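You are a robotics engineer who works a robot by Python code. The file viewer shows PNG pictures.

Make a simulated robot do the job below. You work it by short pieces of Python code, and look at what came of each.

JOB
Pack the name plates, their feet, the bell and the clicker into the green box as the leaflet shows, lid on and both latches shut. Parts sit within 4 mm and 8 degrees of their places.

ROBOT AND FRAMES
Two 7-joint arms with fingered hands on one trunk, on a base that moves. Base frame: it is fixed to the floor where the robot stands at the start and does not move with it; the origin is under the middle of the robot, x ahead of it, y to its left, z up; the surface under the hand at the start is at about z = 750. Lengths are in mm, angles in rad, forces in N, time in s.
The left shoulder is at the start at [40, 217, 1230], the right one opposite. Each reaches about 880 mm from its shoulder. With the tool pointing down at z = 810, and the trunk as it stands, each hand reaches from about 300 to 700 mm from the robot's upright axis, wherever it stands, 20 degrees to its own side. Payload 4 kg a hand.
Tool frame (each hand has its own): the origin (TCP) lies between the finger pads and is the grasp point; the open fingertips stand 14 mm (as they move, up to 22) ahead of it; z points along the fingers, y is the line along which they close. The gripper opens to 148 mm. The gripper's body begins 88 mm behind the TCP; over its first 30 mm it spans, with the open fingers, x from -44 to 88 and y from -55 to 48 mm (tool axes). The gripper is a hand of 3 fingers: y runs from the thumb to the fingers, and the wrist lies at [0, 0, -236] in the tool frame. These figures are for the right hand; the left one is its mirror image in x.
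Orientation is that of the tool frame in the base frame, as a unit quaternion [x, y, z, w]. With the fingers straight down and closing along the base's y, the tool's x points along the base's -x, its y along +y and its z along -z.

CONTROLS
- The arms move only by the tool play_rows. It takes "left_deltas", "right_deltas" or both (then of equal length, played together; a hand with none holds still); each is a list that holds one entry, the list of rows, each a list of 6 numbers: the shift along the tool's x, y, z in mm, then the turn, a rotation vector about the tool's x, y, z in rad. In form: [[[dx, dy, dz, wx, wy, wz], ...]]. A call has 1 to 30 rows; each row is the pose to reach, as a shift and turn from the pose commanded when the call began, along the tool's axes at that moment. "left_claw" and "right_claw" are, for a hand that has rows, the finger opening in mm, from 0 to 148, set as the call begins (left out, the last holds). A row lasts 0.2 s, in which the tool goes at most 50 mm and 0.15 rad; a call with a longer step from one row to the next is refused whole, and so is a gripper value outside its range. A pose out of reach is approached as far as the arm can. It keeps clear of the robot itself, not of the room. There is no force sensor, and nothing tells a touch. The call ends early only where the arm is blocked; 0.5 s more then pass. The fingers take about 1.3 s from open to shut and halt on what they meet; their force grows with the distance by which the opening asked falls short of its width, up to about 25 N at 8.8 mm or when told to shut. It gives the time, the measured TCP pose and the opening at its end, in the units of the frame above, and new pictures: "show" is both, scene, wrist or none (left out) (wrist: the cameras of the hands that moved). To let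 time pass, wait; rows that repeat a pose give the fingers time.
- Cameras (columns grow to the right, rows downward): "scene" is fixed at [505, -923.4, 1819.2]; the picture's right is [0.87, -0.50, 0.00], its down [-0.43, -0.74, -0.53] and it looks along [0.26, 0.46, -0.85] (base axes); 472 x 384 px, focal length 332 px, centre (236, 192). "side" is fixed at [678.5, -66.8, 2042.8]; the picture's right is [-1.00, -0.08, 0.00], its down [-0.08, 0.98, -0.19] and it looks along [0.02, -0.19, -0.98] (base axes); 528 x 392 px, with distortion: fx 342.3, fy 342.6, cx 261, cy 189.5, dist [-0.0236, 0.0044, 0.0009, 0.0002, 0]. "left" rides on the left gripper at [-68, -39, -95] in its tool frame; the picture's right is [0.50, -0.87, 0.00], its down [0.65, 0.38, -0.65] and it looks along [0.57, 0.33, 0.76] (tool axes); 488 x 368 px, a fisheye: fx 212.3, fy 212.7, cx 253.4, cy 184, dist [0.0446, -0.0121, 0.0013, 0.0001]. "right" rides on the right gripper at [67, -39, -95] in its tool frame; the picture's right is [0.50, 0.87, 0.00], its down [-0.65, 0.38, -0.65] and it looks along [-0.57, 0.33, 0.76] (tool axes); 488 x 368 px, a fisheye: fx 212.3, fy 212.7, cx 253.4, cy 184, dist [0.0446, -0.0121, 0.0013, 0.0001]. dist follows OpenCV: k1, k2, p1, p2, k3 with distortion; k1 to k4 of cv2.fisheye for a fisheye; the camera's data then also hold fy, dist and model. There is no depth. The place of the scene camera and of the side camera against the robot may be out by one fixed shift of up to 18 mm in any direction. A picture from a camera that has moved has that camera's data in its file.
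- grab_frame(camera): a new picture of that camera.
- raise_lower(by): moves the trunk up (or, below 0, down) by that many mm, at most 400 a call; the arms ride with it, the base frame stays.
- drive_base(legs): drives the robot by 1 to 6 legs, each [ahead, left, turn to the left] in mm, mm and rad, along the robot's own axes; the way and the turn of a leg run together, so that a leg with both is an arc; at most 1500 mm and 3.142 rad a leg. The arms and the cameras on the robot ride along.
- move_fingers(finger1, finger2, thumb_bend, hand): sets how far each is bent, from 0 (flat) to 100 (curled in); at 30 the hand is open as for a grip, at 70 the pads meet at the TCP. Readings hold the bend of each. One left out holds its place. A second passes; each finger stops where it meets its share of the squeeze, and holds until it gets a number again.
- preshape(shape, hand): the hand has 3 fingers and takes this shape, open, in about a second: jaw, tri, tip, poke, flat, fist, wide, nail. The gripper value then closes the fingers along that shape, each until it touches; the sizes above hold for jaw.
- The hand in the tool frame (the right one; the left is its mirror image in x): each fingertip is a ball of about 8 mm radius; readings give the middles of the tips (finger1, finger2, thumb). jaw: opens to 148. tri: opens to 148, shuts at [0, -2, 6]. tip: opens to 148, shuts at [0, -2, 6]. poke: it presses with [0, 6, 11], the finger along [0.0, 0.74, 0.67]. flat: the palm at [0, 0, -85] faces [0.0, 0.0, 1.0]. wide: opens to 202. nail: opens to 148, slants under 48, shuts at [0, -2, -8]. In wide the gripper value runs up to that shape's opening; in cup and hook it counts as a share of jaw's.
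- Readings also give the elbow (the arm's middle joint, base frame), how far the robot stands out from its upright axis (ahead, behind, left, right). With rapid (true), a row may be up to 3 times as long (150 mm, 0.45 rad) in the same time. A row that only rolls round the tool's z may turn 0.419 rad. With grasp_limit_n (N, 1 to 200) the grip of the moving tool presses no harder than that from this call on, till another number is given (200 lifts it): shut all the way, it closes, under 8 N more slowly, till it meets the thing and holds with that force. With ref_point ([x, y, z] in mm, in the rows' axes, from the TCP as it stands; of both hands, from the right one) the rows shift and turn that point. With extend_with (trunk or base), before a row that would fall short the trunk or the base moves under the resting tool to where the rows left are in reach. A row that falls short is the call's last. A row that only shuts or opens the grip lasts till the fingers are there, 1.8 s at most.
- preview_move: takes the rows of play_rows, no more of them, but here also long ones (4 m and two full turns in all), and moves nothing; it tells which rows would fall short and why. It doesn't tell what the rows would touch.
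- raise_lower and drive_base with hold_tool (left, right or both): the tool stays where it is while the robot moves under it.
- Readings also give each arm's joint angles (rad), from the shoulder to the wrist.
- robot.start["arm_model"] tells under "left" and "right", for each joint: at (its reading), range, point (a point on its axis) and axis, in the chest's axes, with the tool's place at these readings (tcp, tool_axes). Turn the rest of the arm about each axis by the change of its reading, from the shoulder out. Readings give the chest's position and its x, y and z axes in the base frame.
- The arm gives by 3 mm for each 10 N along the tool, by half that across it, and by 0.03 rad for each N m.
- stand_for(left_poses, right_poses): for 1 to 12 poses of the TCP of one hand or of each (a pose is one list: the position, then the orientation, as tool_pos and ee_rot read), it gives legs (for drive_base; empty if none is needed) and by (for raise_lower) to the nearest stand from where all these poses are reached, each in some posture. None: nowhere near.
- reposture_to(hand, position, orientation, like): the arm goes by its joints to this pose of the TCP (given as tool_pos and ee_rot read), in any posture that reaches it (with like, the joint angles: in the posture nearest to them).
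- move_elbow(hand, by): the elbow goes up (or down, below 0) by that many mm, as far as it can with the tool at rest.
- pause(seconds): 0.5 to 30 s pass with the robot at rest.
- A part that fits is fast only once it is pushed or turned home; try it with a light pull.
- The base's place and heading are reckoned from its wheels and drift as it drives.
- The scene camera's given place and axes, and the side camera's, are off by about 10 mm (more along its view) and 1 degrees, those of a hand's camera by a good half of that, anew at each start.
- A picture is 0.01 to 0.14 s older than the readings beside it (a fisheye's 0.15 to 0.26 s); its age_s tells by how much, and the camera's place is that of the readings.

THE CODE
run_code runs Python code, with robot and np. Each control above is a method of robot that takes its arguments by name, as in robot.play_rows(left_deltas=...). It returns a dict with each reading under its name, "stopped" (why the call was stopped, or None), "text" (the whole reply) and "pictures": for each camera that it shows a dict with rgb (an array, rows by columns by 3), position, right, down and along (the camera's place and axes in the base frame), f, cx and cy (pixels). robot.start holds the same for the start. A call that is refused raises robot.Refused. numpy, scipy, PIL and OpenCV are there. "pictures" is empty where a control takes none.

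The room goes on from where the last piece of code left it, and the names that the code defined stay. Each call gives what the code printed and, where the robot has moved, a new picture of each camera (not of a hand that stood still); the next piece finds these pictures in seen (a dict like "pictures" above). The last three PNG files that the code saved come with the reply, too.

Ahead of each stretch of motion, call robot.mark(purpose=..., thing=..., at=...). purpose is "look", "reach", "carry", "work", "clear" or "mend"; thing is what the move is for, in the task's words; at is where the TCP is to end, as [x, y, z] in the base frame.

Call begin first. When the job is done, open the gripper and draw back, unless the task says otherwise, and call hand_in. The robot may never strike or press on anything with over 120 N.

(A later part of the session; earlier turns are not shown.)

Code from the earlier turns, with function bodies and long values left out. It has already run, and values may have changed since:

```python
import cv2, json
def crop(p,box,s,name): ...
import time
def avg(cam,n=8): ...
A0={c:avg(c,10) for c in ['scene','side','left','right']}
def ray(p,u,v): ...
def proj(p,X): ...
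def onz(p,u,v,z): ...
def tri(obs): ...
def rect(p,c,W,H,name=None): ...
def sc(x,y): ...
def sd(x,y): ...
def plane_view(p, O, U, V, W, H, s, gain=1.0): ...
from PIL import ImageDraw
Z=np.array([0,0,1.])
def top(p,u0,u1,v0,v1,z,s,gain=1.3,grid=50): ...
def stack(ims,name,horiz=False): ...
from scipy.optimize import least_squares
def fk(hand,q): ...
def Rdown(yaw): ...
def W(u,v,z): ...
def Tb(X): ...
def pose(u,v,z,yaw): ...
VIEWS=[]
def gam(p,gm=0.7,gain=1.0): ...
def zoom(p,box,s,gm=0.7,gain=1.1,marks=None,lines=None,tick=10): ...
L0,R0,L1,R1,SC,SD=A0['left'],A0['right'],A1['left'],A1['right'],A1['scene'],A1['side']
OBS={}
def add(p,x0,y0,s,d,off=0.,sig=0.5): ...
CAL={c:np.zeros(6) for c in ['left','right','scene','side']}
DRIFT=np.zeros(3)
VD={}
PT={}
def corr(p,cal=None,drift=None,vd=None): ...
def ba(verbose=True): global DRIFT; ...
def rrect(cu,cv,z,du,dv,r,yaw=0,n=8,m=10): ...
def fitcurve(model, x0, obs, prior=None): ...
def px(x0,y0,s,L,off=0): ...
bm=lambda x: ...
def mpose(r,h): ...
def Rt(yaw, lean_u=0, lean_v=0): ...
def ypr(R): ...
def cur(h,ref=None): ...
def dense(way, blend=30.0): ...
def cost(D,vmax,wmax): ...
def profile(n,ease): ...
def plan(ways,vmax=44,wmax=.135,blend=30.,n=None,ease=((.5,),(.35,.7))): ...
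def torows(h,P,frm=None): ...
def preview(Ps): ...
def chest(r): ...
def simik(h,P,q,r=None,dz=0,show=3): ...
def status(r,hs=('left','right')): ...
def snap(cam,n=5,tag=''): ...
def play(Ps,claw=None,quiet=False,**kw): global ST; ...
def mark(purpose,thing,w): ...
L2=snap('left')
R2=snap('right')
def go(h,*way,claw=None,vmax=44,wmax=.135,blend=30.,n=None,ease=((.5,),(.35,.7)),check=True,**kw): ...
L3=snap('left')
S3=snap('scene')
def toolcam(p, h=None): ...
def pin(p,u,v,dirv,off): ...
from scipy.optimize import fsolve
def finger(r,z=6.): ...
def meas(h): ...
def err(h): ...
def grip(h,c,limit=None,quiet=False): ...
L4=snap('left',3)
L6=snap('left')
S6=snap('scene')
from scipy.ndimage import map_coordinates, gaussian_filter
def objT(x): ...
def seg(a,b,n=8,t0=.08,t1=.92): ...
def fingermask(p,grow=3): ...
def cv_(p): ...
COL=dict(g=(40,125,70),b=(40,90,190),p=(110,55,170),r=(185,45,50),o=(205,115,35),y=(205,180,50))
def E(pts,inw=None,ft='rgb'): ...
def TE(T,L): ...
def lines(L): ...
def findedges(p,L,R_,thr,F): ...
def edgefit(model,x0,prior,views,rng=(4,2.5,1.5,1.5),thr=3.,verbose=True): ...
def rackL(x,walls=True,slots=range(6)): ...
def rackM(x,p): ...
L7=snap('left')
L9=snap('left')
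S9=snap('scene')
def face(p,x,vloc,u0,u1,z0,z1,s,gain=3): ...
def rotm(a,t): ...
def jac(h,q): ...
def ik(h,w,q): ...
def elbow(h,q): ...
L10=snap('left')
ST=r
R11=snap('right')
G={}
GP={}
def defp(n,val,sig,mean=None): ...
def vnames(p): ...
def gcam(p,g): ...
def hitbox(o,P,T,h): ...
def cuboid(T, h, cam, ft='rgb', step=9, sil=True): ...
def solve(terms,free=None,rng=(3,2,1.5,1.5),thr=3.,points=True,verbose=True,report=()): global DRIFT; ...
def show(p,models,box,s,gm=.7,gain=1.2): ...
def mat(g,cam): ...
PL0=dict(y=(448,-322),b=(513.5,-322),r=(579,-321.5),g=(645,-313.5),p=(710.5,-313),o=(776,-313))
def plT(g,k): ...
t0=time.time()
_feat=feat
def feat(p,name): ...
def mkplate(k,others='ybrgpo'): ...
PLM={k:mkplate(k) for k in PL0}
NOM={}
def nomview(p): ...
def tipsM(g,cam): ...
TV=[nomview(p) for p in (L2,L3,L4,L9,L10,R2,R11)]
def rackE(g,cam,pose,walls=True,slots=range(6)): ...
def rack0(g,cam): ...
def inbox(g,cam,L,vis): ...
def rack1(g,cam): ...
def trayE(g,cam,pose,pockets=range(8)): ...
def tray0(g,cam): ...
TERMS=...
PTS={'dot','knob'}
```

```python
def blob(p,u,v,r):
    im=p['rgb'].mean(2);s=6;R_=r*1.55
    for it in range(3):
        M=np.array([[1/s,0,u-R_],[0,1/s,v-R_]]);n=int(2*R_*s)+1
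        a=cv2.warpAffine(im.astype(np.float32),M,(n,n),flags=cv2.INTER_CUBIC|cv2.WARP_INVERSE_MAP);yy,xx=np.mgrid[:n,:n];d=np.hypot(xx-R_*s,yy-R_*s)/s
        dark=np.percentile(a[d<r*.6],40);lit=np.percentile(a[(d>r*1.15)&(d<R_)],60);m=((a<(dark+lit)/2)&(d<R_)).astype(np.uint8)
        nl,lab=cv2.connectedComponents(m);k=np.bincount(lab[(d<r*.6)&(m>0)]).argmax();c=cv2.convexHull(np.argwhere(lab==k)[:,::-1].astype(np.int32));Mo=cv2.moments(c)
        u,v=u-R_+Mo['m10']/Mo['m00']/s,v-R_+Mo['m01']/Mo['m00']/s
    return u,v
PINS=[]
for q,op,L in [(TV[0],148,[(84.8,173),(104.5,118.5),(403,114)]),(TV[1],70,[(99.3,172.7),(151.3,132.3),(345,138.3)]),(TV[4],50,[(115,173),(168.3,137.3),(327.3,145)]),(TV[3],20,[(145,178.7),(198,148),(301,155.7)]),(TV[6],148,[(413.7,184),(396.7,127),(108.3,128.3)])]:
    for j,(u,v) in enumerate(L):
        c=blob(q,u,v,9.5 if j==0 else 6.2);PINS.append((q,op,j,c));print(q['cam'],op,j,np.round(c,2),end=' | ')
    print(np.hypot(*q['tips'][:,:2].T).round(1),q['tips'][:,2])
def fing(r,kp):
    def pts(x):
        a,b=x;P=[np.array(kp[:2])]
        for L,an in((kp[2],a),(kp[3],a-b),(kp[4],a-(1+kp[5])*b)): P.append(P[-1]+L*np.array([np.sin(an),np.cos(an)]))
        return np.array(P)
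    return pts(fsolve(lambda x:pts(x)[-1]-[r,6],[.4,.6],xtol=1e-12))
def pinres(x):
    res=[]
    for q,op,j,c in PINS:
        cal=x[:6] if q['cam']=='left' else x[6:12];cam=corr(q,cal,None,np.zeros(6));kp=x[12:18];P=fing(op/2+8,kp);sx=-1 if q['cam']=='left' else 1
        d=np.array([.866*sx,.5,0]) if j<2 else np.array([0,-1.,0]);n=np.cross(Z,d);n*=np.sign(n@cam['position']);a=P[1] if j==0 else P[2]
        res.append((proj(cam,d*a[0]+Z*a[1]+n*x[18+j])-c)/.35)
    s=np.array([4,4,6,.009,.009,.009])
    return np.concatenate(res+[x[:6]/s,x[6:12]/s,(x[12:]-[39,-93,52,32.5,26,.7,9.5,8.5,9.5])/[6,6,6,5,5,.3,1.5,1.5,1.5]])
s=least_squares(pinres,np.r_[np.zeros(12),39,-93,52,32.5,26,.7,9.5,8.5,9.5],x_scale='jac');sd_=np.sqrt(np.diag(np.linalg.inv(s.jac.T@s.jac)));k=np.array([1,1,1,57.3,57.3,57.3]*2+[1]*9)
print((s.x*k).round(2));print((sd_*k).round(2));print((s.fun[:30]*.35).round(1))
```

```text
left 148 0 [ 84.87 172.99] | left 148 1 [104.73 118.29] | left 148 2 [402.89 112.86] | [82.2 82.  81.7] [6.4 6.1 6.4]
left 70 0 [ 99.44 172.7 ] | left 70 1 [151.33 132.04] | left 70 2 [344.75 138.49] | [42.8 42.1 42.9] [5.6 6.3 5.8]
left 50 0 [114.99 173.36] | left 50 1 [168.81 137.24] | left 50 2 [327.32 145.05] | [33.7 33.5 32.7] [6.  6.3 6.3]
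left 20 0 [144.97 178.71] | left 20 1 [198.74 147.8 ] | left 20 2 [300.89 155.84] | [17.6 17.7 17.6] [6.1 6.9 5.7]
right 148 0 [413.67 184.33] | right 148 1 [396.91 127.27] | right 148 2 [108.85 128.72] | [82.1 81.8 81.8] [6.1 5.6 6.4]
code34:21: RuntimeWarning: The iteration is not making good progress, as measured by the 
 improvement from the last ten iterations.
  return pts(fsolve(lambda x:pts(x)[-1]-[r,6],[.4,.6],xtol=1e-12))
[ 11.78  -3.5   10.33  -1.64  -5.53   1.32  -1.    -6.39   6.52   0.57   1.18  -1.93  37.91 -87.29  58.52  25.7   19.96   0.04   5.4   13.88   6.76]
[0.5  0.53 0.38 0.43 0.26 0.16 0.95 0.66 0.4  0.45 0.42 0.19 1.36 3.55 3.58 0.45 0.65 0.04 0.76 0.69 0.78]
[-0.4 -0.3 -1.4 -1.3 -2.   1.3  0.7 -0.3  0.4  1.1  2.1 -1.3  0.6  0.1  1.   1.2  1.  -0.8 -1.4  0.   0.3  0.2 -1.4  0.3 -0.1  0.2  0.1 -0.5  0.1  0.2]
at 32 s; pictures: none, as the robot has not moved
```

```python
G['cal_left']=np.array([-0.1,1.9,1.5,*np.radians([.21,-.47,.74])]);G['cal_right']=np.array([1.67,-1.51,-1.66,*np.radians([-.27,-.17,.07])]);G['mat'][2]=763
for n in G:
    if n[:2]=='vd': G[n]=np.zeros(6)
G['rdim'][6]=67;G['rack0']=np.array([702.6,281,-2.]);G['tray0']=np.array([509.5,280,1.8]);G['rack1']=np.array([716,-42.5,.2,2.5])
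for k in PL0: G['pl_'+k][2:]=[.2,0];G['pl_'+k][0]+=1.5
TERMS=[t for t in TERMS if t[1] is not tipsM]
solve(TERMS,rng=(4,3,2,1.5,1.5))
def tipsW(st,h): 
    p,R=mpose(st,h);return [p+R@np.array(t) for t in st[h+'_fingertips']]
S11=snap('scene');D11=snap('side')
def tipcrop(p,st,h,s=10,w=22):
    T=tipsW(st,h);c=proj(corr(p),np.mean(T,0));return zoom(corr(p),(c[0]-w,c[1]-w,c[0]+w,c[1]+w),s,.6,1.2,marks=T)
stack([tipcrop(S6,S6['st'],'left',14),tipcrop(S3,S3['st'],'left',14),tipcrop(S9,S9['st'],'left',14)],'a.png',True)
stack([tipcrop(S11,ST,'left',11,28),tipcrop(S11,ST,'right',11,28),tipcrop(D11,ST,'right',9,34)],'b.png',True)
```

```text
res 7/ply:34:0.27 7/plb:34:0.35 7/plr:34:0.22 7/plg:34:0.17 7/plp:34:0.25 7/plo:26:0.20 1/ply:33:0.18 1/plb:33:0.32 1/plr:32:0.27 1/plg:33:0.31 1/plp:33:0.17 1/plo:33:0.20 9/ply:33:0.15 9/plb:33:0.55 9/plr:33:0.21 9/plg:33:0.18 9/plp:26:0.22 9/plo:24:0.52 27/ply:24:0.24 27/plb:20:0.53 27/plr:33:0.17 27/plg:33:0.17 27/plp:33:0.15 27/plo:29:0.08 0/ply:33:0.09 0/plb:24:0.27 8/ply:17:0.47 8/plb:13:0.22 1/mat:28:0.13 9/mat:27:0.16 27/mat:15:0.32 0/mat:27:0.24 10/mat:16:0.18 26/mat:8:0.08 2/mat:67:0.08 5/mat:75:0.18 6/rack0:44:0.50 0/rack0:97:0.32 10/rack0:167:0.19 13/rack0:123:0.18 5/rack0:159:0.43 6/tray0:143:0.12 0/tray0:143:0.16 8/tray0:144:0.13 10/tray0:97:0.11 13/tray0:87:0.19 15/tray0:68:0.14 26/tray0:112:0.12 24/rack1:157:0.20
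cal_right [ 2.51 -0.59  0.86 -0.15 -0.48  0.3 ] +- [0.64 1.65 1.84 0.08 0.1  0.1 ]
drift [1.79 0.29 0.01] +- [0.74 0.92 0.  ]
pl_y [ 445.01 -322.6     0.05    1.57] +- [0.61 0.59 0.12 0.14]
pdim [  4.12 147.66  58.81   8.17] +- [0.15 0.33 0.34 0.61]
mat [609.67 -41.34 762.21  -0.25 421.49 962.11] +- [0.73 0.77 2.4  0.08 0.68 1.39]
pl_b [ 510.98 -322.86   -0.15   -1.36] +- [0.56 0.57 0.13 0.14]
pl_r [ 577.54 -322.6    -0.06    0.43] +- [0.53 0.56 0.13 0.16]
pl_g [ 643.03 -314.78    0.05    0.58] +- [0.56 0.57 0.14 0.17]
pl_p [ 709.31 -314.9    -0.19    0.58] +- [0.62 0.6  0.15 0.18]
pl_o [ 775.24 -315.04   -0.48   -0.3 ] +- [0.72 0.66 0.18 0.22]
cal_left [-1.99  4.82  2.02  0.2  -0.46  0.95] +- [1.15 1.73 1.9  0.07 0.08 0.08]
cal_scene [10.65 -7.53 -8.06 -1.1   0.24  0.39] +- [4.67 2.75 2.99 0.11 0.21 0.15]
cal_side [-11.68  10.39   9.41   0.96   0.05  -0.03] +- [5.89 3.83 2.94 0.16 0.25 0.11]
rack0 [701.16 282.94  -2.1 ] +- [1.08 1.09 0.1 ]
rdim [ 20.08  16.28  77.11   5.2   80.2  123.21  62.3 ] +- [0.04 0.08 0.19 0.51 0.16 0.29 0.56]
tray0 [506.48 282.22   1.91] +- [1.1  1.45 0.11]
tdim [ 30.44  52.35  46.     9.07  69.37 -66.97  31.99 -68.1  -39.82  25.99  10.25] +- [0.12 0.13 0.1  0.99 0.99 0.99 0.18 0.99 0.21 0.08 0.47]
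rack1 [714.87 -39.98   0.18   4.54] +- [1.19 1.25 0.19 0.66]
at 32 s; pictures: a.png, b.png
```

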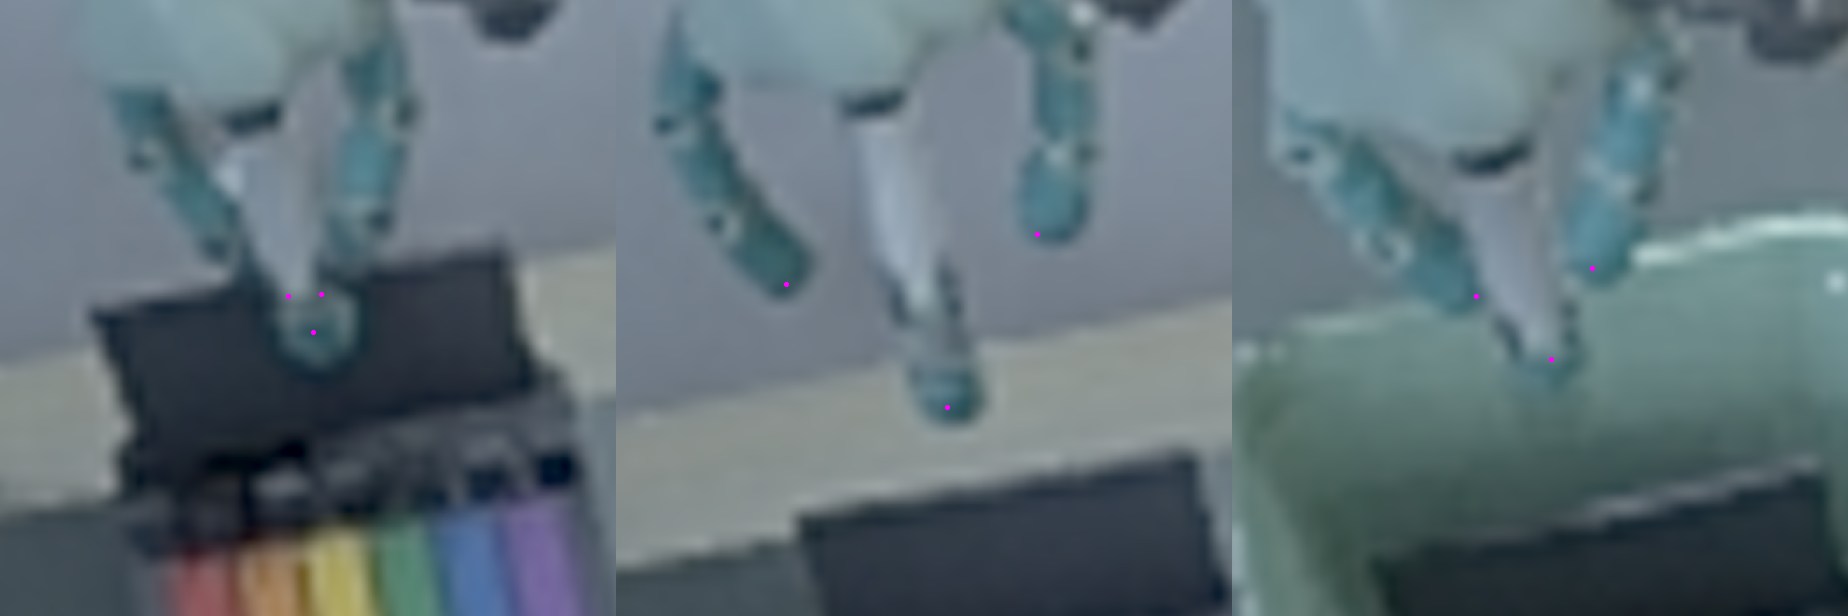

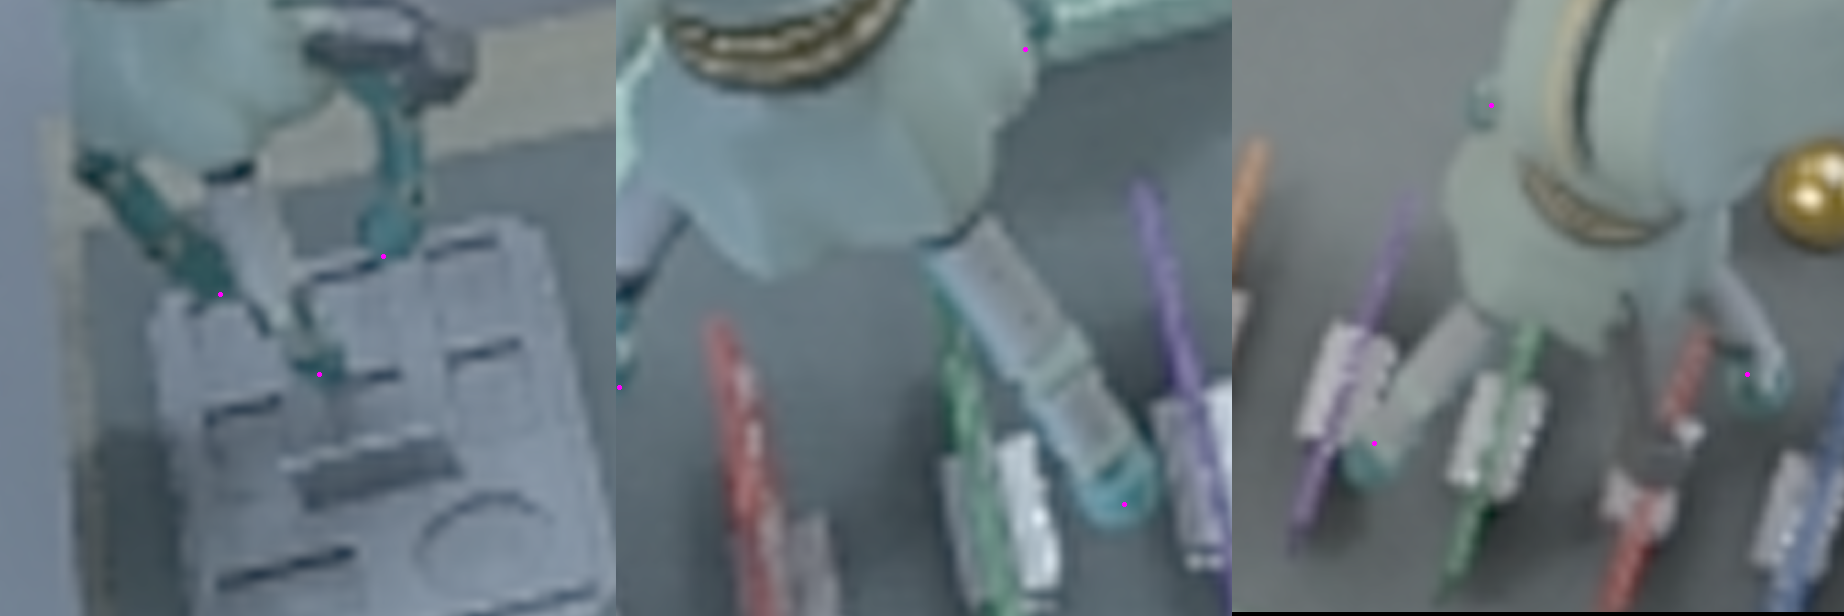

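```python
PLP={k:np.array([G['pl_'+k][0]+.3,v]) for k,v in dict(y=-322.5,b=-322.4,r=-322.1,g=-314,p=-314,o=-314).items()}
g=np.array([PLP['g'][0]+4.5,PLP['g'][1],824.5,-89.8,0,0])
mark('reach','green name plate',g)
go('right',g+[0,0,40,0,0,0],g,claw=36,vmax=26,blend=20)
R12=snap('right',3)
grip('right',0)
R13=snap('right',3)
mark('carry','green name plate',(730,-42,832))
go('right',cur('right')+[0,0,30,0,0,0],vmax=10)
R14=snap('right')
stack([zoom(p,(60,0,440,260),2.4,.7,1.2) for p in(R12,R13)],'a.png',True)
zoom(R14,(60,0,440,280),3.6,.7,1.2).save('b.png')
```

```text
right at [ 648.4 -312.7  825.5  -89.8   -0.     0.2] cmd-err [ 0.6  1.3  1.  -0.  -0.   0.2] open 39.7 bend [60.0, 60.0, 58.0] 
   tips [[22.6, 13.6, 5.7], [-23.4, 13.3, 5.6], [-0.1, -29.5, 5.9]] q [ 1.56  0.96 -1.75  1.65  2.04 -1.65  1.18] elbow [ 414. -462. 1114.]
t 34.3 stopped None chest z 1124.6
right at [ 646.5 -314.3  823.8  -89.9   -0.1   -0.1] cmd-err [-1.3 -0.3 -0.7 -0.1 -0.1 -0.1] open 3.1 bend [71.0, 71.0, 69.0] 
   tips [[4.9, 3.9, 4.6], [-5.5, 4.5, 4.6], [-0.4, -9.9, 6.3]] q [ 1.55  0.96 -1.75  1.65  2.04 -1.65  1.18] elbow [ 414. -462. 1114.]
t 36.4 stopped None chest z 1124.5
right at [ 646.7 -313.7  855.2  -89.9   -0.1   -0.1] cmd-err [-1.1  0.3  0.7 -0.1 -0.1 -0.1] open 3.1 bend [71.0, 71.0, 69.0] 
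   tips [[4.9, 3.9, 4.6], [-5.2, 4.0, 3.4], [-0.4, -9.9, 6.3]] q [ 1.62  0.97 -1.75  1.67  2.11 -1.72  1.21] elbow [ 413. -466. 1130.]
t 37.9 stopped None chest z 1124.6
at 38 s; pictures: scene, right, side, a.png, b.png
```

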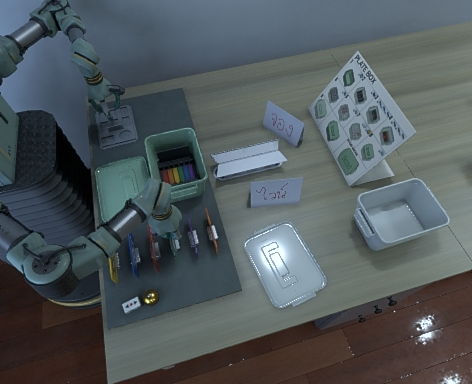

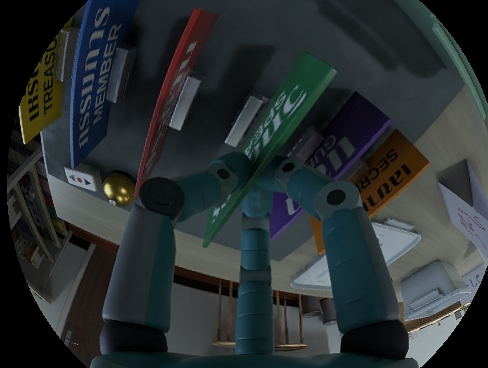

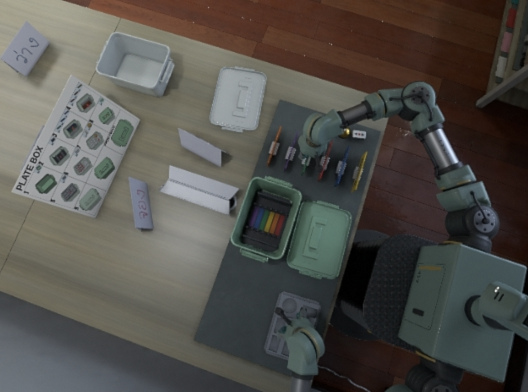

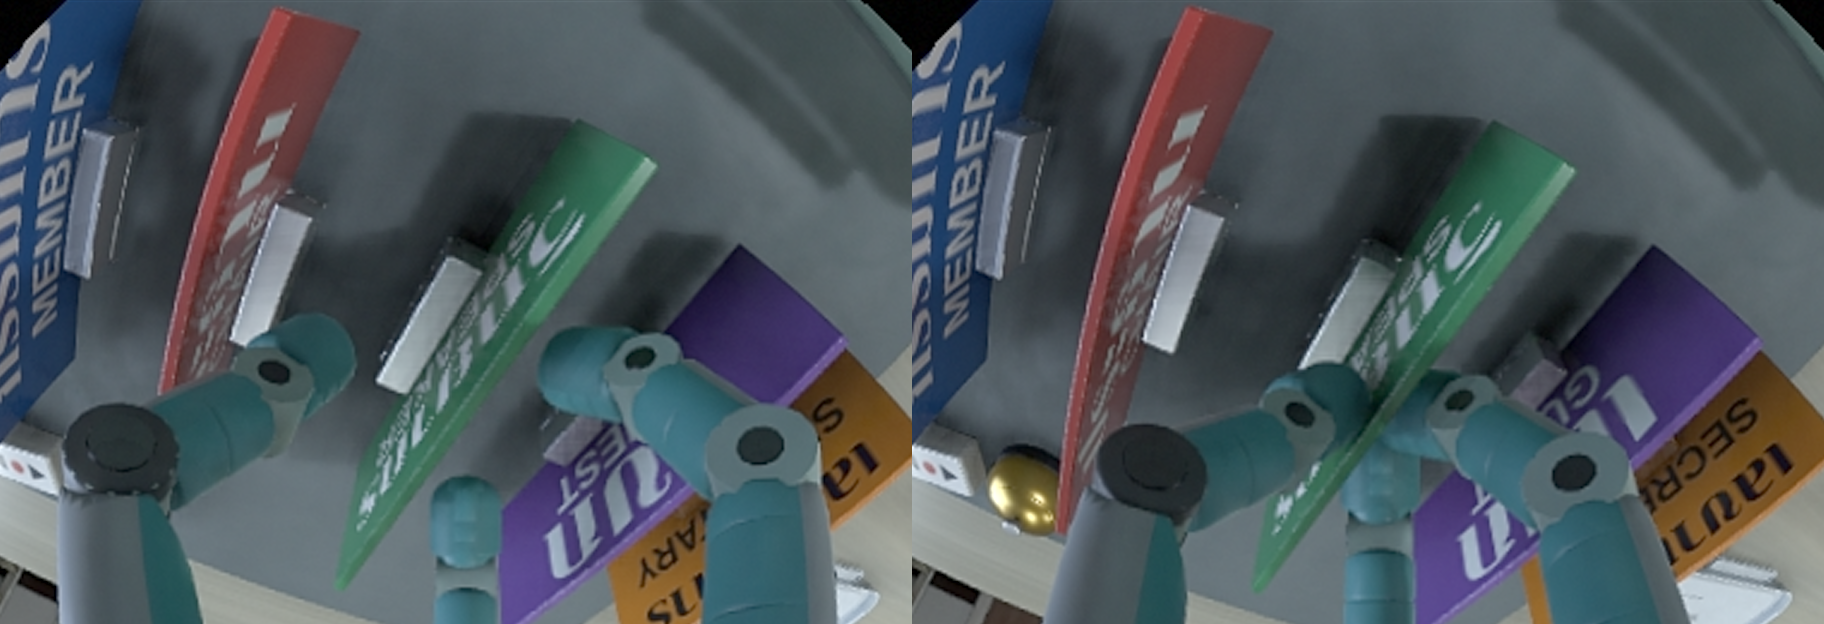

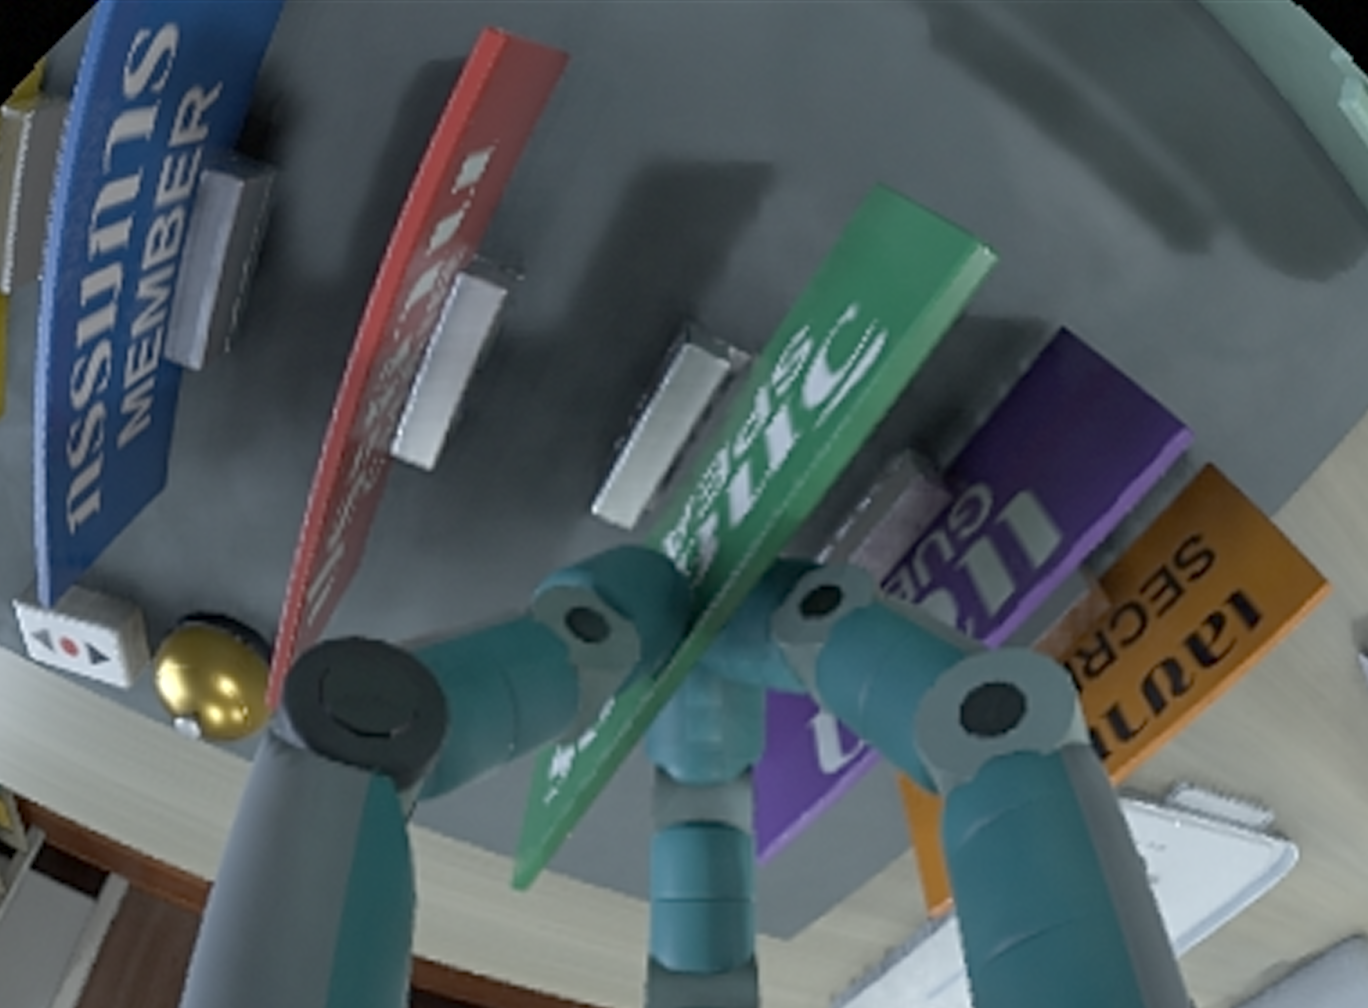

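```python
def heldT(g,name='held'):
    x=g[name];T=objT(x);return lambda L:T(np.asarray(L,float)+[0,0,g['pdim'][2]/2])
def mkheld(k,name='held'):
    def held(g,cam): return cuboid(heldT(g,name),g['pdim'][:3]/2,cam,'c_'+k,(0,30,14))
    return held
for p in (R12,): TERMS+=[(p,PLM[k],['pl_'+k,'pdim','mat']) for k in 'brgpo']
for p in (R14,): TERMS+=[(p,PLM[k],['pl_'+k,'pdim','mat']) for k in 'br']
solve(TERMS,rng=(3,2,1.5),report=('vd%d'%R12['id'],'vd%d'%R14['id']))
def fitheld(p,k,guess,sig=(3,3,3,2,2,3),rng=(5,3,2,1.5,1.5)):
    defp('held',guess,sig);solve([(p,mkheld(k),['held'])],free=['held'],points=False,rng=rng,verbose=True)
    x=G['held'];pt,R=mpose(p['st'],'right');T=objT(x)
    print(' top in tool',(R.T@(T([0,0,G['pdim'][2]])-pt)).round(1),'bottom in tool',(R.T@(T([0,0,0])-pt)).round(1));return x.copy()
H=fitheld(R14,'g',[643.5,-314,801,0.2,0,0])
show(R14,[mkheld('g'),PLM['r'],PLM['b']],(60,0,440,280),3.6).save('a.png')
```

```text
res 7/ply:34:0.26 7/plb:34:0.33 7/plr:34:0.18 7/plg:34:0.18 7/plp:34:0.29 7/plo:26:0.19 1/ply:33:0.18 1/plb:33:0.41 1/plr:33:0.24 1/plg:33:0.30 1/plp:33:0.22 1/plo:33:0.19 9/ply:33:0.13 9/plb:33:0.36 9/plr:33:0.19 9/plg:33:0.20 9/plp:23:0.22 9/plo:24:0.57 27/ply:24:0.30 27/plb:18:0.11 27/plr:33:0.20 27/plg:33:0.20 27/plp:33:0.11 27/plo:27:0.15 0/ply:33:0.07 0/plb:24:0.21 8/ply:17:0.43 8/plb:13:0.23 1/mat:29:0.12 9/mat:26:0.23 27/mat:15:0.24 0/mat:27:0.23 10/mat:16:0.18 26/mat:8:0.06 2/mat:67:0.08 5/mat:75:0.17 6/rack0:44:0.43 0/rack0:97:0.36 10/rack0:159:0.19 13/rack0:122:0.20 5/rack0:141:0.53 6/tray0:143:0.11 0/tray0:143:0.16 8/tray0:144:0.14 10/tray0:97:0.11 13/tray0:81:0.19 15/tray0:71:0.19 26/tray0:112:0.12 24/rack1:154:0.20 37/plb:22:0.24 37/plr:17:0.20 37/plg:30:0.18 37/plp:22:0.17 37/plo:14:0.09 39/plb:26:0.25 39/plr:27:0.38
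cal_right [ 0.91 -0.87  0.38 -0.15 -0.38  0.32] +- [0.53 1.61 1.81 0.07 0.09 0.09]
drift [1.63 0.27 0.01] +- [0.74 0.92 0.  ]
pl_y [ 445.3  -323.56    0.06    1.55] +- [0.49 0.51 0.12 0.14]
pdim [  4.17 148.08  58.75   8.25] +- [0.13 0.29 0.27 0.55]
mat [610.37 -41.93 761.51  -0.23 422.21 963.36] +- [0.67 0.7  2.39 0.08 0.62 1.23]
pl_b [ 511.45 -323.95   -0.14   -0.97] +- [0.45 0.48 0.12 0.12]
pl_r [ 577.87 -323.46    0.07    0.21] +- [0.43 0.46 0.12 0.12]
pl_g [ 643.73 -315.52   -0.15    0.2 ] +- [0.46 0.48 0.11 0.13]
pl_p [ 710.02 -315.6    -0.33    0.5 ] +- [0.51 0.51 0.13 0.16]
pl_o [ 776.15 -315.82   -0.5    -0.29] +- [0.61 0.57 0.16 0.21]
cal_left [-2.48  4.04  1.64  0.2  -0.41  0.96] +- [1.08 1.72 1.89 0.07 0.08 0.08]
cal_scene [11.98 -7.45 -9.66 -1.12  0.24  0.37] +- [4.67 2.74 2.92 0.11 0.21 0.15]
cal_side [-13.63   9.69   8.56   0.96   0.1   -0.04] +- [5.89 3.88 2.87 0.16 0.25 0.11]
rack0 [702.04 282.67  -2.08] +- [1.06 1.   0.1 ]
rdim [ 20.11  16.29  77.26   5.42  80.17 123.2   62.64] +- [0.04 0.08 0.19 0.49 0.15 0.29 0.54]
tray0 [507.25 282.04   1.9 ] +- [1.08 1.39 0.11]
tdim [ 30.54  52.33  46.     9.    69.23 -67.04  32.02 -67.85 -39.79  25.99  10.64] +- [0.12 0.13 0.09 0.99 0.99 0.99 0.18 1.   0.21 0.08 0.46]
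rack1 [715.68 -40.41   0.14   4.46] +- [1.16 1.18 0.19 0.66]
vd37 [-0.5   0.36  0.52  0.02  0.06  0.07] +- [0.32 0.33 0.31 0.08 0.07 0.06]
vd39 [-0.49  0.33  0.08  0.1  -0.01 -0.08] +- [0.34 0.35 0.34 0.09 0.09 0.08]
res 39/held:60:0.11
held [ 645.82 -315.52  798.82   -0.17    0.63   -0.48] +- [0.11 0.11 0.5  0.11 0.21 0.15]
 top in tool [-2.5 -1.4 -2.4] bottom in tool [-1.8 -0.8 56.4]
at 38 s; pictures: a.png
```

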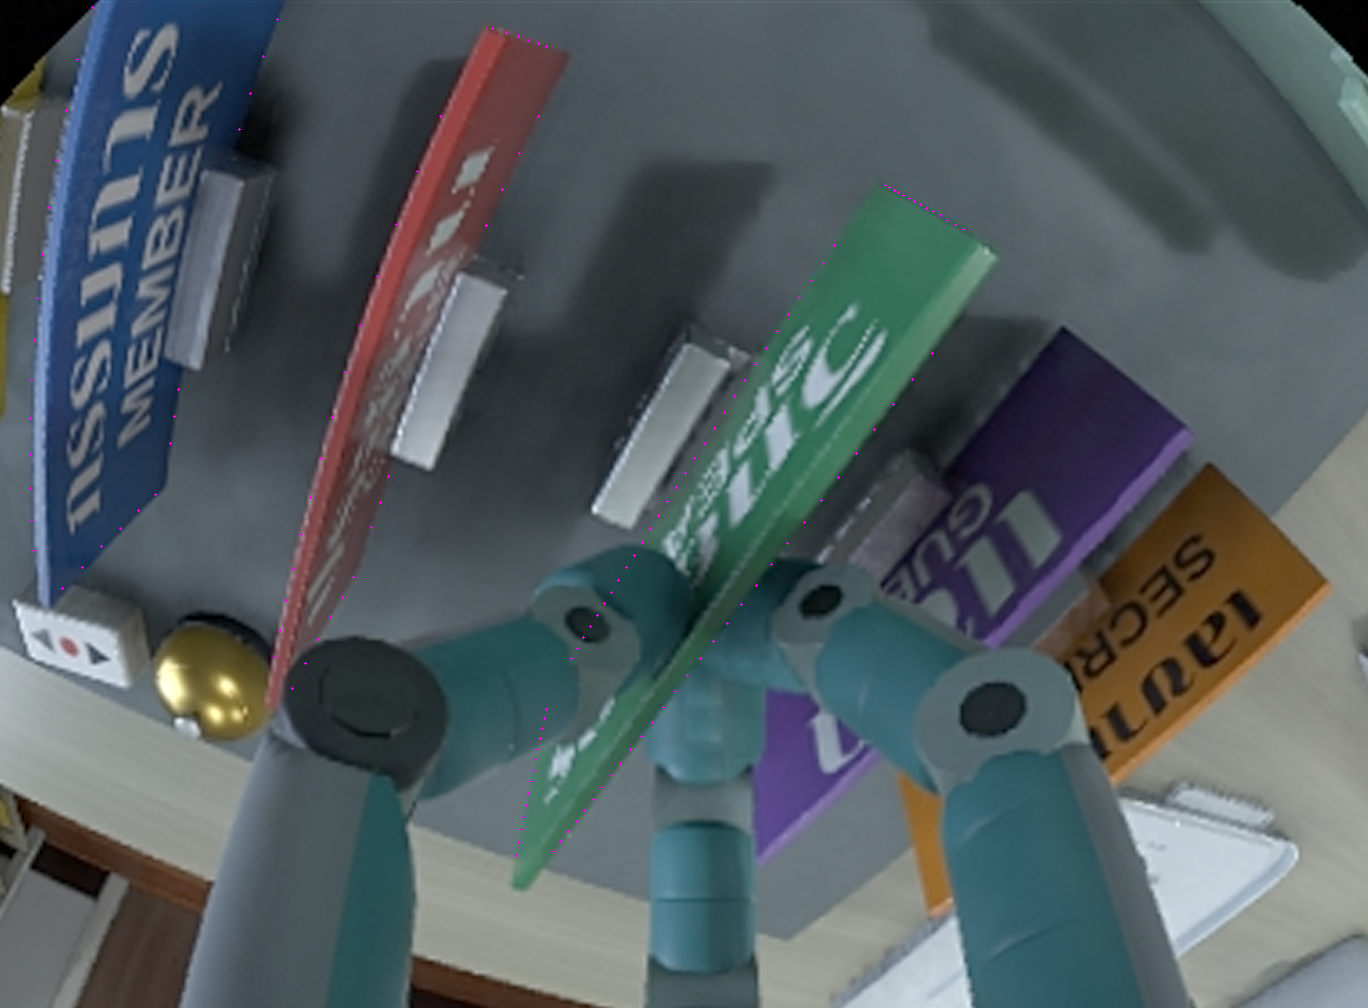

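```python
mark('carry','green name plate',(726.5,-39.2,828))
go('right',(650,-311,968,-89.8),(726.5,-39.5,968,-89.6),(726.5,-39.5,896,-89.6),blend=45)
R15=snap('right')
def rackin(slots=range(6),occl=()):
    def rackin_(g,cam):
        x=g['rk'];L,vis=inbox(g,cam,*rackE(g,cam,[x[0],x[1],x[2],x[3],x[4],x[5]],True,slots))
        if g is G:
            P=np.concatenate(lines(L));o=np.array(cam['position'])
            for T,h in occl: vis&=~hitbox(o,P,T,h)
        return L,vis
    return rackin_
def lineup(p,k,slot,placed=(),hb=(-1.8,-.8,56.4),pic=True,rk=None):
    pt,R=mpose(p['st'],'right');b=Tb(pt+R@np.array(hb));a=ypr(R)
    H=fitheld(p,k,[*b,(a[0]+180)%180-90,0,0])
    r0=RKR.copy() if rk is None else rk
    occ=[(heldT(G),G['pdim'][:3]/2+2)];T=objT(r0)
    for j in placed: occ.append(((lambda j:lambda L:T(np.asarray(L,float)+[(j-2.5)*20,0,35]))(j),np.array([3.5,77,32])))
    defp('rk',r0,[3,3,3,1,.4,.4]);m=rackin(occl=occ);solve([(p,m,['rk'])],free=['rk'],points=False,rng=(5,3,2,1.5,1.5))
    T=objT(G['rk']);s=Tb(T([(slot-2.5)*G['rdim'][0],0,G['rdim'][3]]));d=s-H[:3]
    print('slot',s.round(1),'plate bottom',H[:3].round(1),'shift',d.round(1),'dyaw %.2f'%(G['rk'][3]-H[3]),'tilts',H[4:].round(1))
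    if pic: show(p,[mkheld(k),m],(40,0,460,280),3.4,.6,1.3).save('a.png')
    return d,G['rk'][3]-H[3],H
RKR=np.array([715.7,-41,765,.14,0,0])
d,dy,H=lineup(R15,'g',3)
```

```text
right at [728.1 -40.7 896.3 -89.9  -0.1  -0.1] cmd-err [ 1.6 -1.2  0.3 -0.3 -0.1 -0.1] open 3.0 bend [71.0, 71.0, 69.0] 
   tips [[4.9, 3.9, 4.6], [-5.2, 4.0, 3.4], [0.2, -8.5, 5.0]] q [ 1.7   0.27 -1.78  1.26  2.27 -1.74  1.49] elbow [ 539. -250. 1166.]
t 41.6 stopped None chest z 1123.7
res 40/held:49:0.07
held [727.32 -40.29 841.39   0.17   0.77  -0.47] +- [0.12 0.11 0.52 0.11 0.2  0.18]
 top in tool [-0.4 -1.2 -3.8] bottom in tool [ 0.5 -0.7 54.9]
res 40/rackin_:103:0.19
rk [713.52 -43.63 760.46   0.15  -0.49  -0.01] +- [0.07 0.21 0.45 0.11 0.23 0.28]
slot [723.6 -43.6 765.9] plate bottom [727.3 -40.3 841.4] shift [ -3.7  -3.3 -75.5] dyaw -0.02 tilts [ 0.8 -0.5]
at 42 s; pictures: scene, right, side, a.png
```

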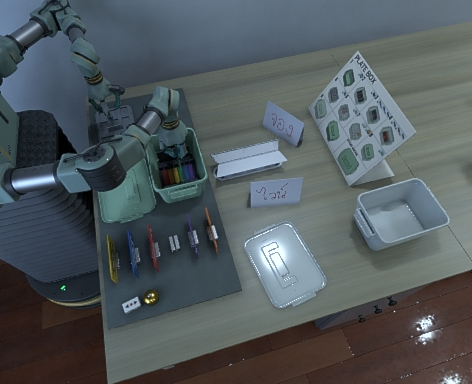

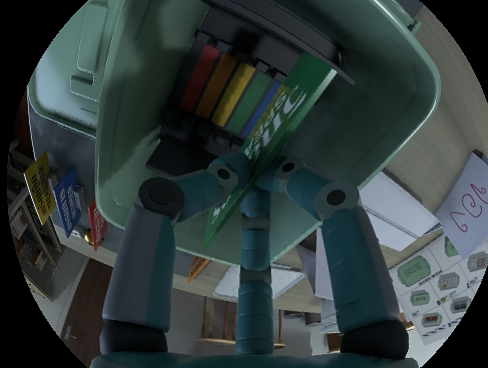

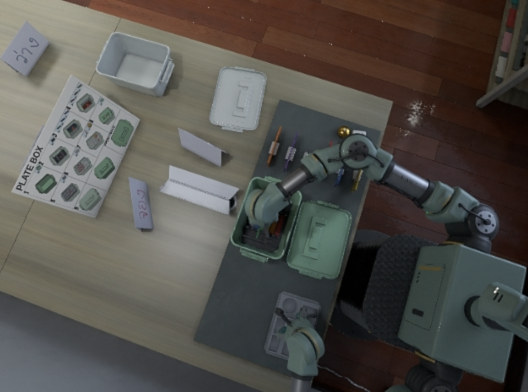

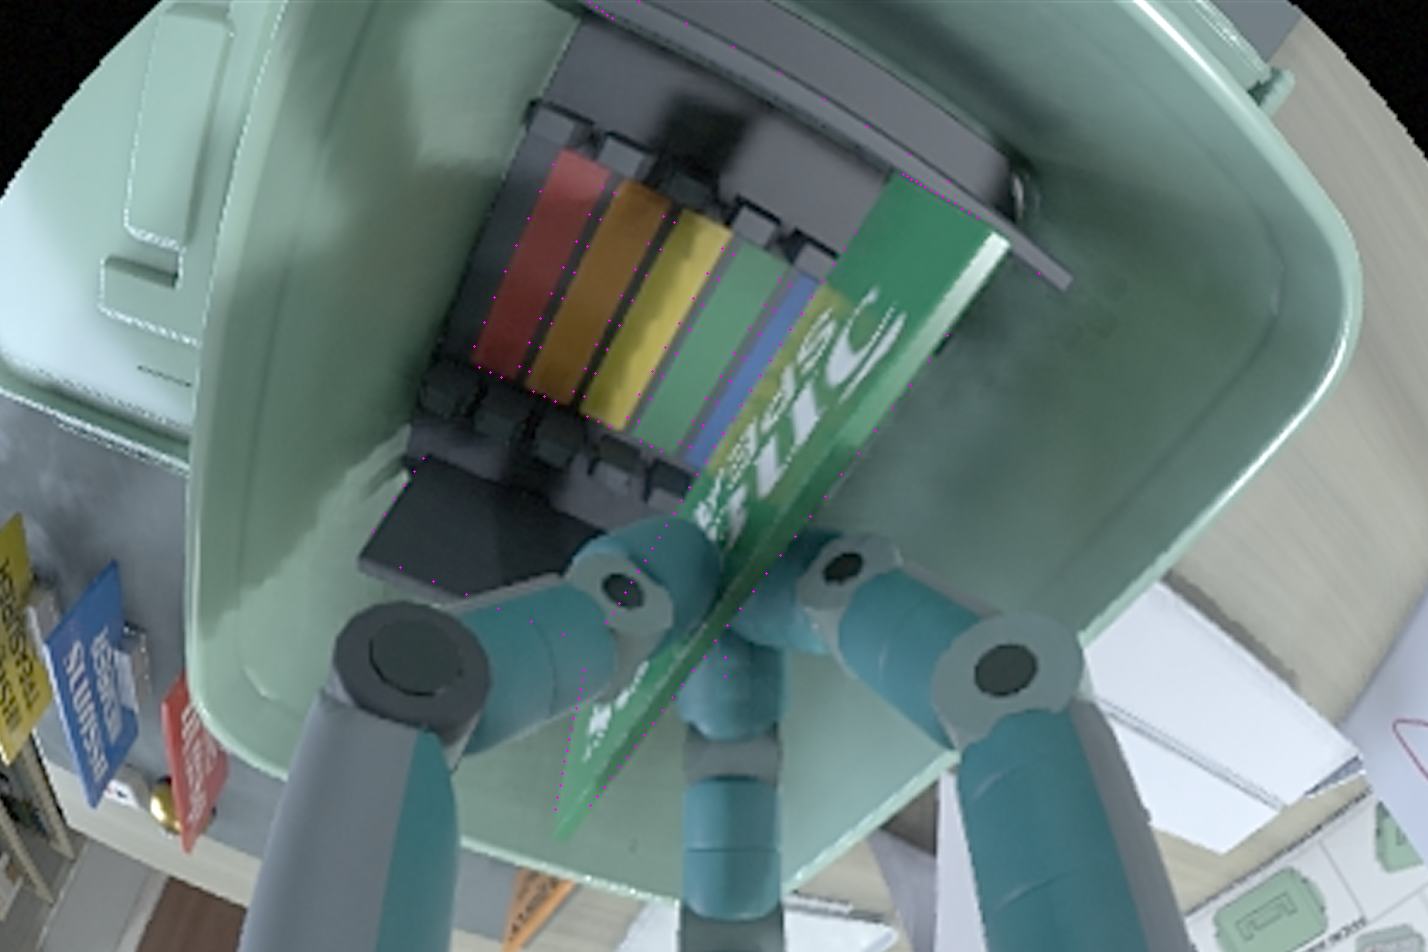

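```python
defp('rdim',[20,16.2,77,4.5,80,123,68],[.1,1,1,1,1,2,.7])
RIN=rackin(occl=[(heldT(G),G['pdim'][:3]/2+2)])
defp('rk',[713.5,-43.6,762,.15,0,0],[3,3,3,1,.1,.1])
solve([(R15,RIN,['rk','rdim'])],free=['rk','rdim'],points=False,rng=(4,3,2,1.5,1.5))
show(R15,[mkheld('g'),RIN],(120,0,380,200),5.5,.5,1.5).save('a.png')
T=objT(G['rk']);print(Tb(T([10,0,G['rdim'][3]])).round(1),H[:3].round(1))
```

```text
res 40/rackin_:102:0.13
rk [713.41 -43.35 761.66   0.19  -0.03   0.  ] +- [0.11 0.55 1.21 0.13 0.1  0.1 ]
rdim [ 19.99  16.5   77.4    4.83  79.97 123.21  67.82] +- [0.08 0.14 0.86 0.89 0.59 0.88 0.67]
[723.4 -43.3 766.5] [727.3 -40.3 841.4]
at 42 s; pictures: a.png
```

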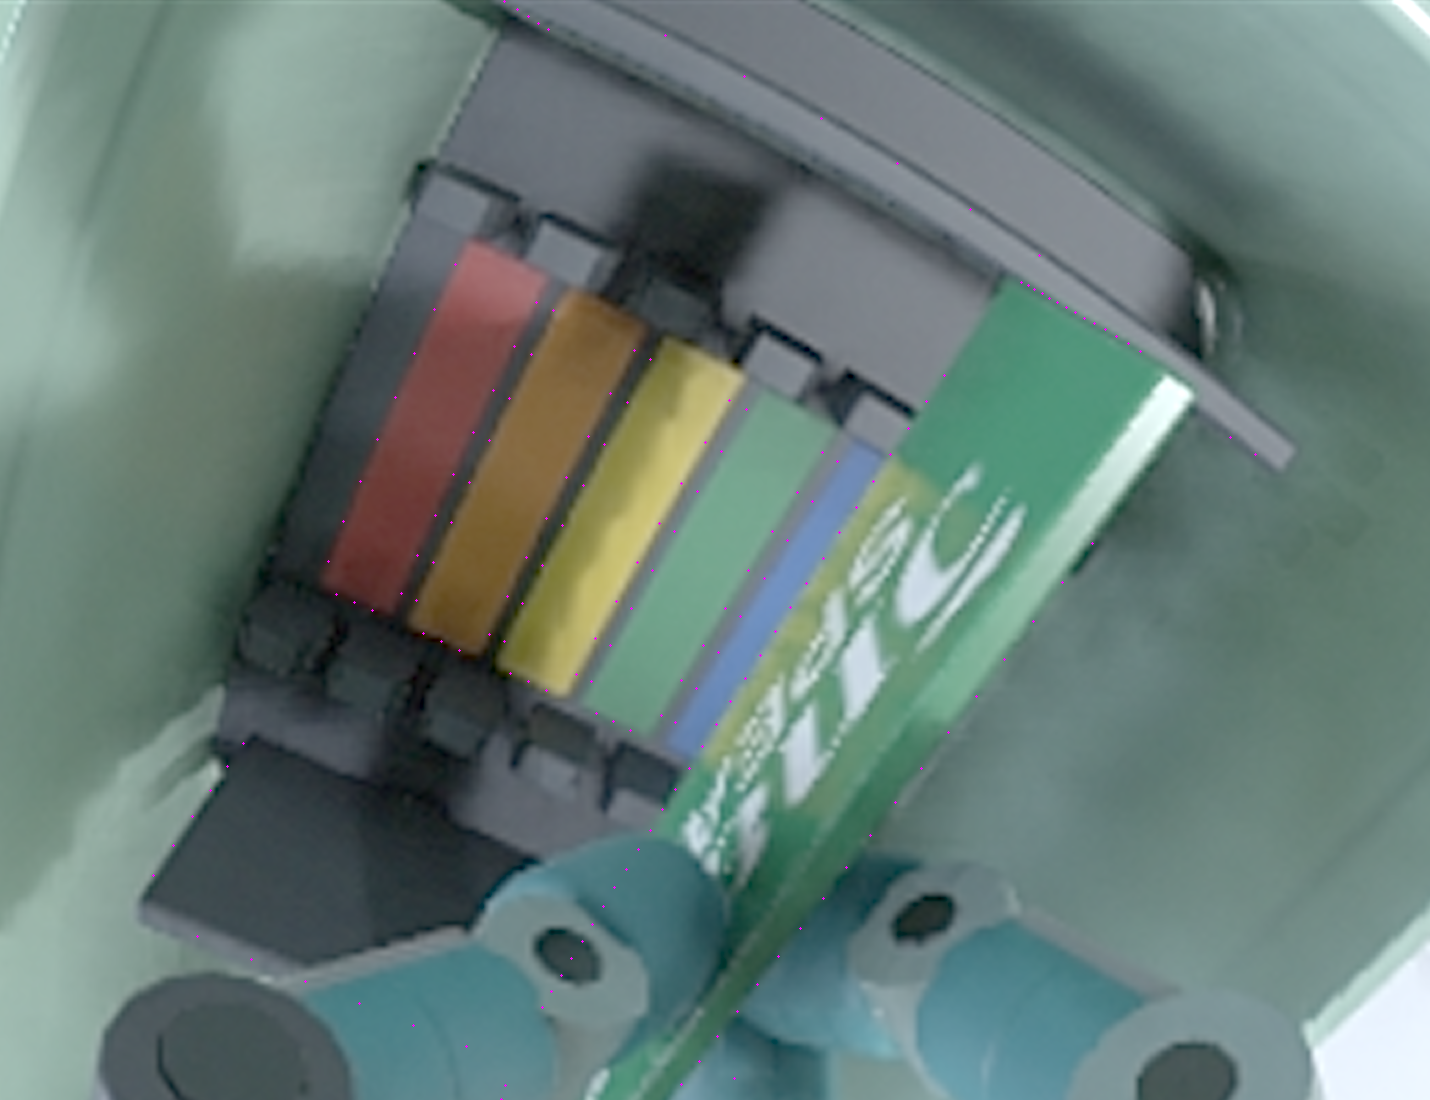

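```python
RKR=G['rk'].copy();defp('rdim',G['rdim'],[.1,1,1,1,1,2,.7])
c=cur('right');t=c+[-3.9,-3.0,0,0,0,0]
go('right',t+[0,0,-5,0,0,0],t+[0,0,-52,0,0,0],vmax=18,blend=4)
R16=snap('right')
d,dy,H=lineup(R16,'g',3,hb=(0,-.8,55.5))
```

```text
right at [721.9 -42.2 843.9 -89.8   0.1   0.1] cmd-err [-0.7  0.3 -0.1 -0.2  0.1  0.1] open 3.0 bend [71.0, 71.0, 69.0] 
   tips [[4.9, 3.9, 4.6], [-5.2, 4.0, 3.4], [0.2, -8.5, 5.0]] q [ 1.61  0.28 -1.79  1.28  2.16 -1.65  1.48] elbow [ 537. -255. 1132.]
t 43.1 stopped None chest z 1123.7
res 41/held:47:0.38
held [721.8  -44.17 792.3    0.51  -0.63  -1.28] +- [0.15 0.13 0.74 0.13 0.25 0.23]
 top in tool [-1.3 -1.4 -7.1] bottom in tool [-2.  -0.1 51.6]
res 41/rackin_:84:0.18
rk [714.01 -43.25 761.96   0.03  -0.47  -0.02] +- [0.05 0.16 0.26 0.08 0.19 0.26]
slot [724.  -43.2 766.8] plate bottom [721.8 -44.2 792.3] shift [  2.2   1.  -25.5] dyaw -0.47 tilts [-0.6 -1.3]
at 43 s; pictures: scene, right, side, a.png
```

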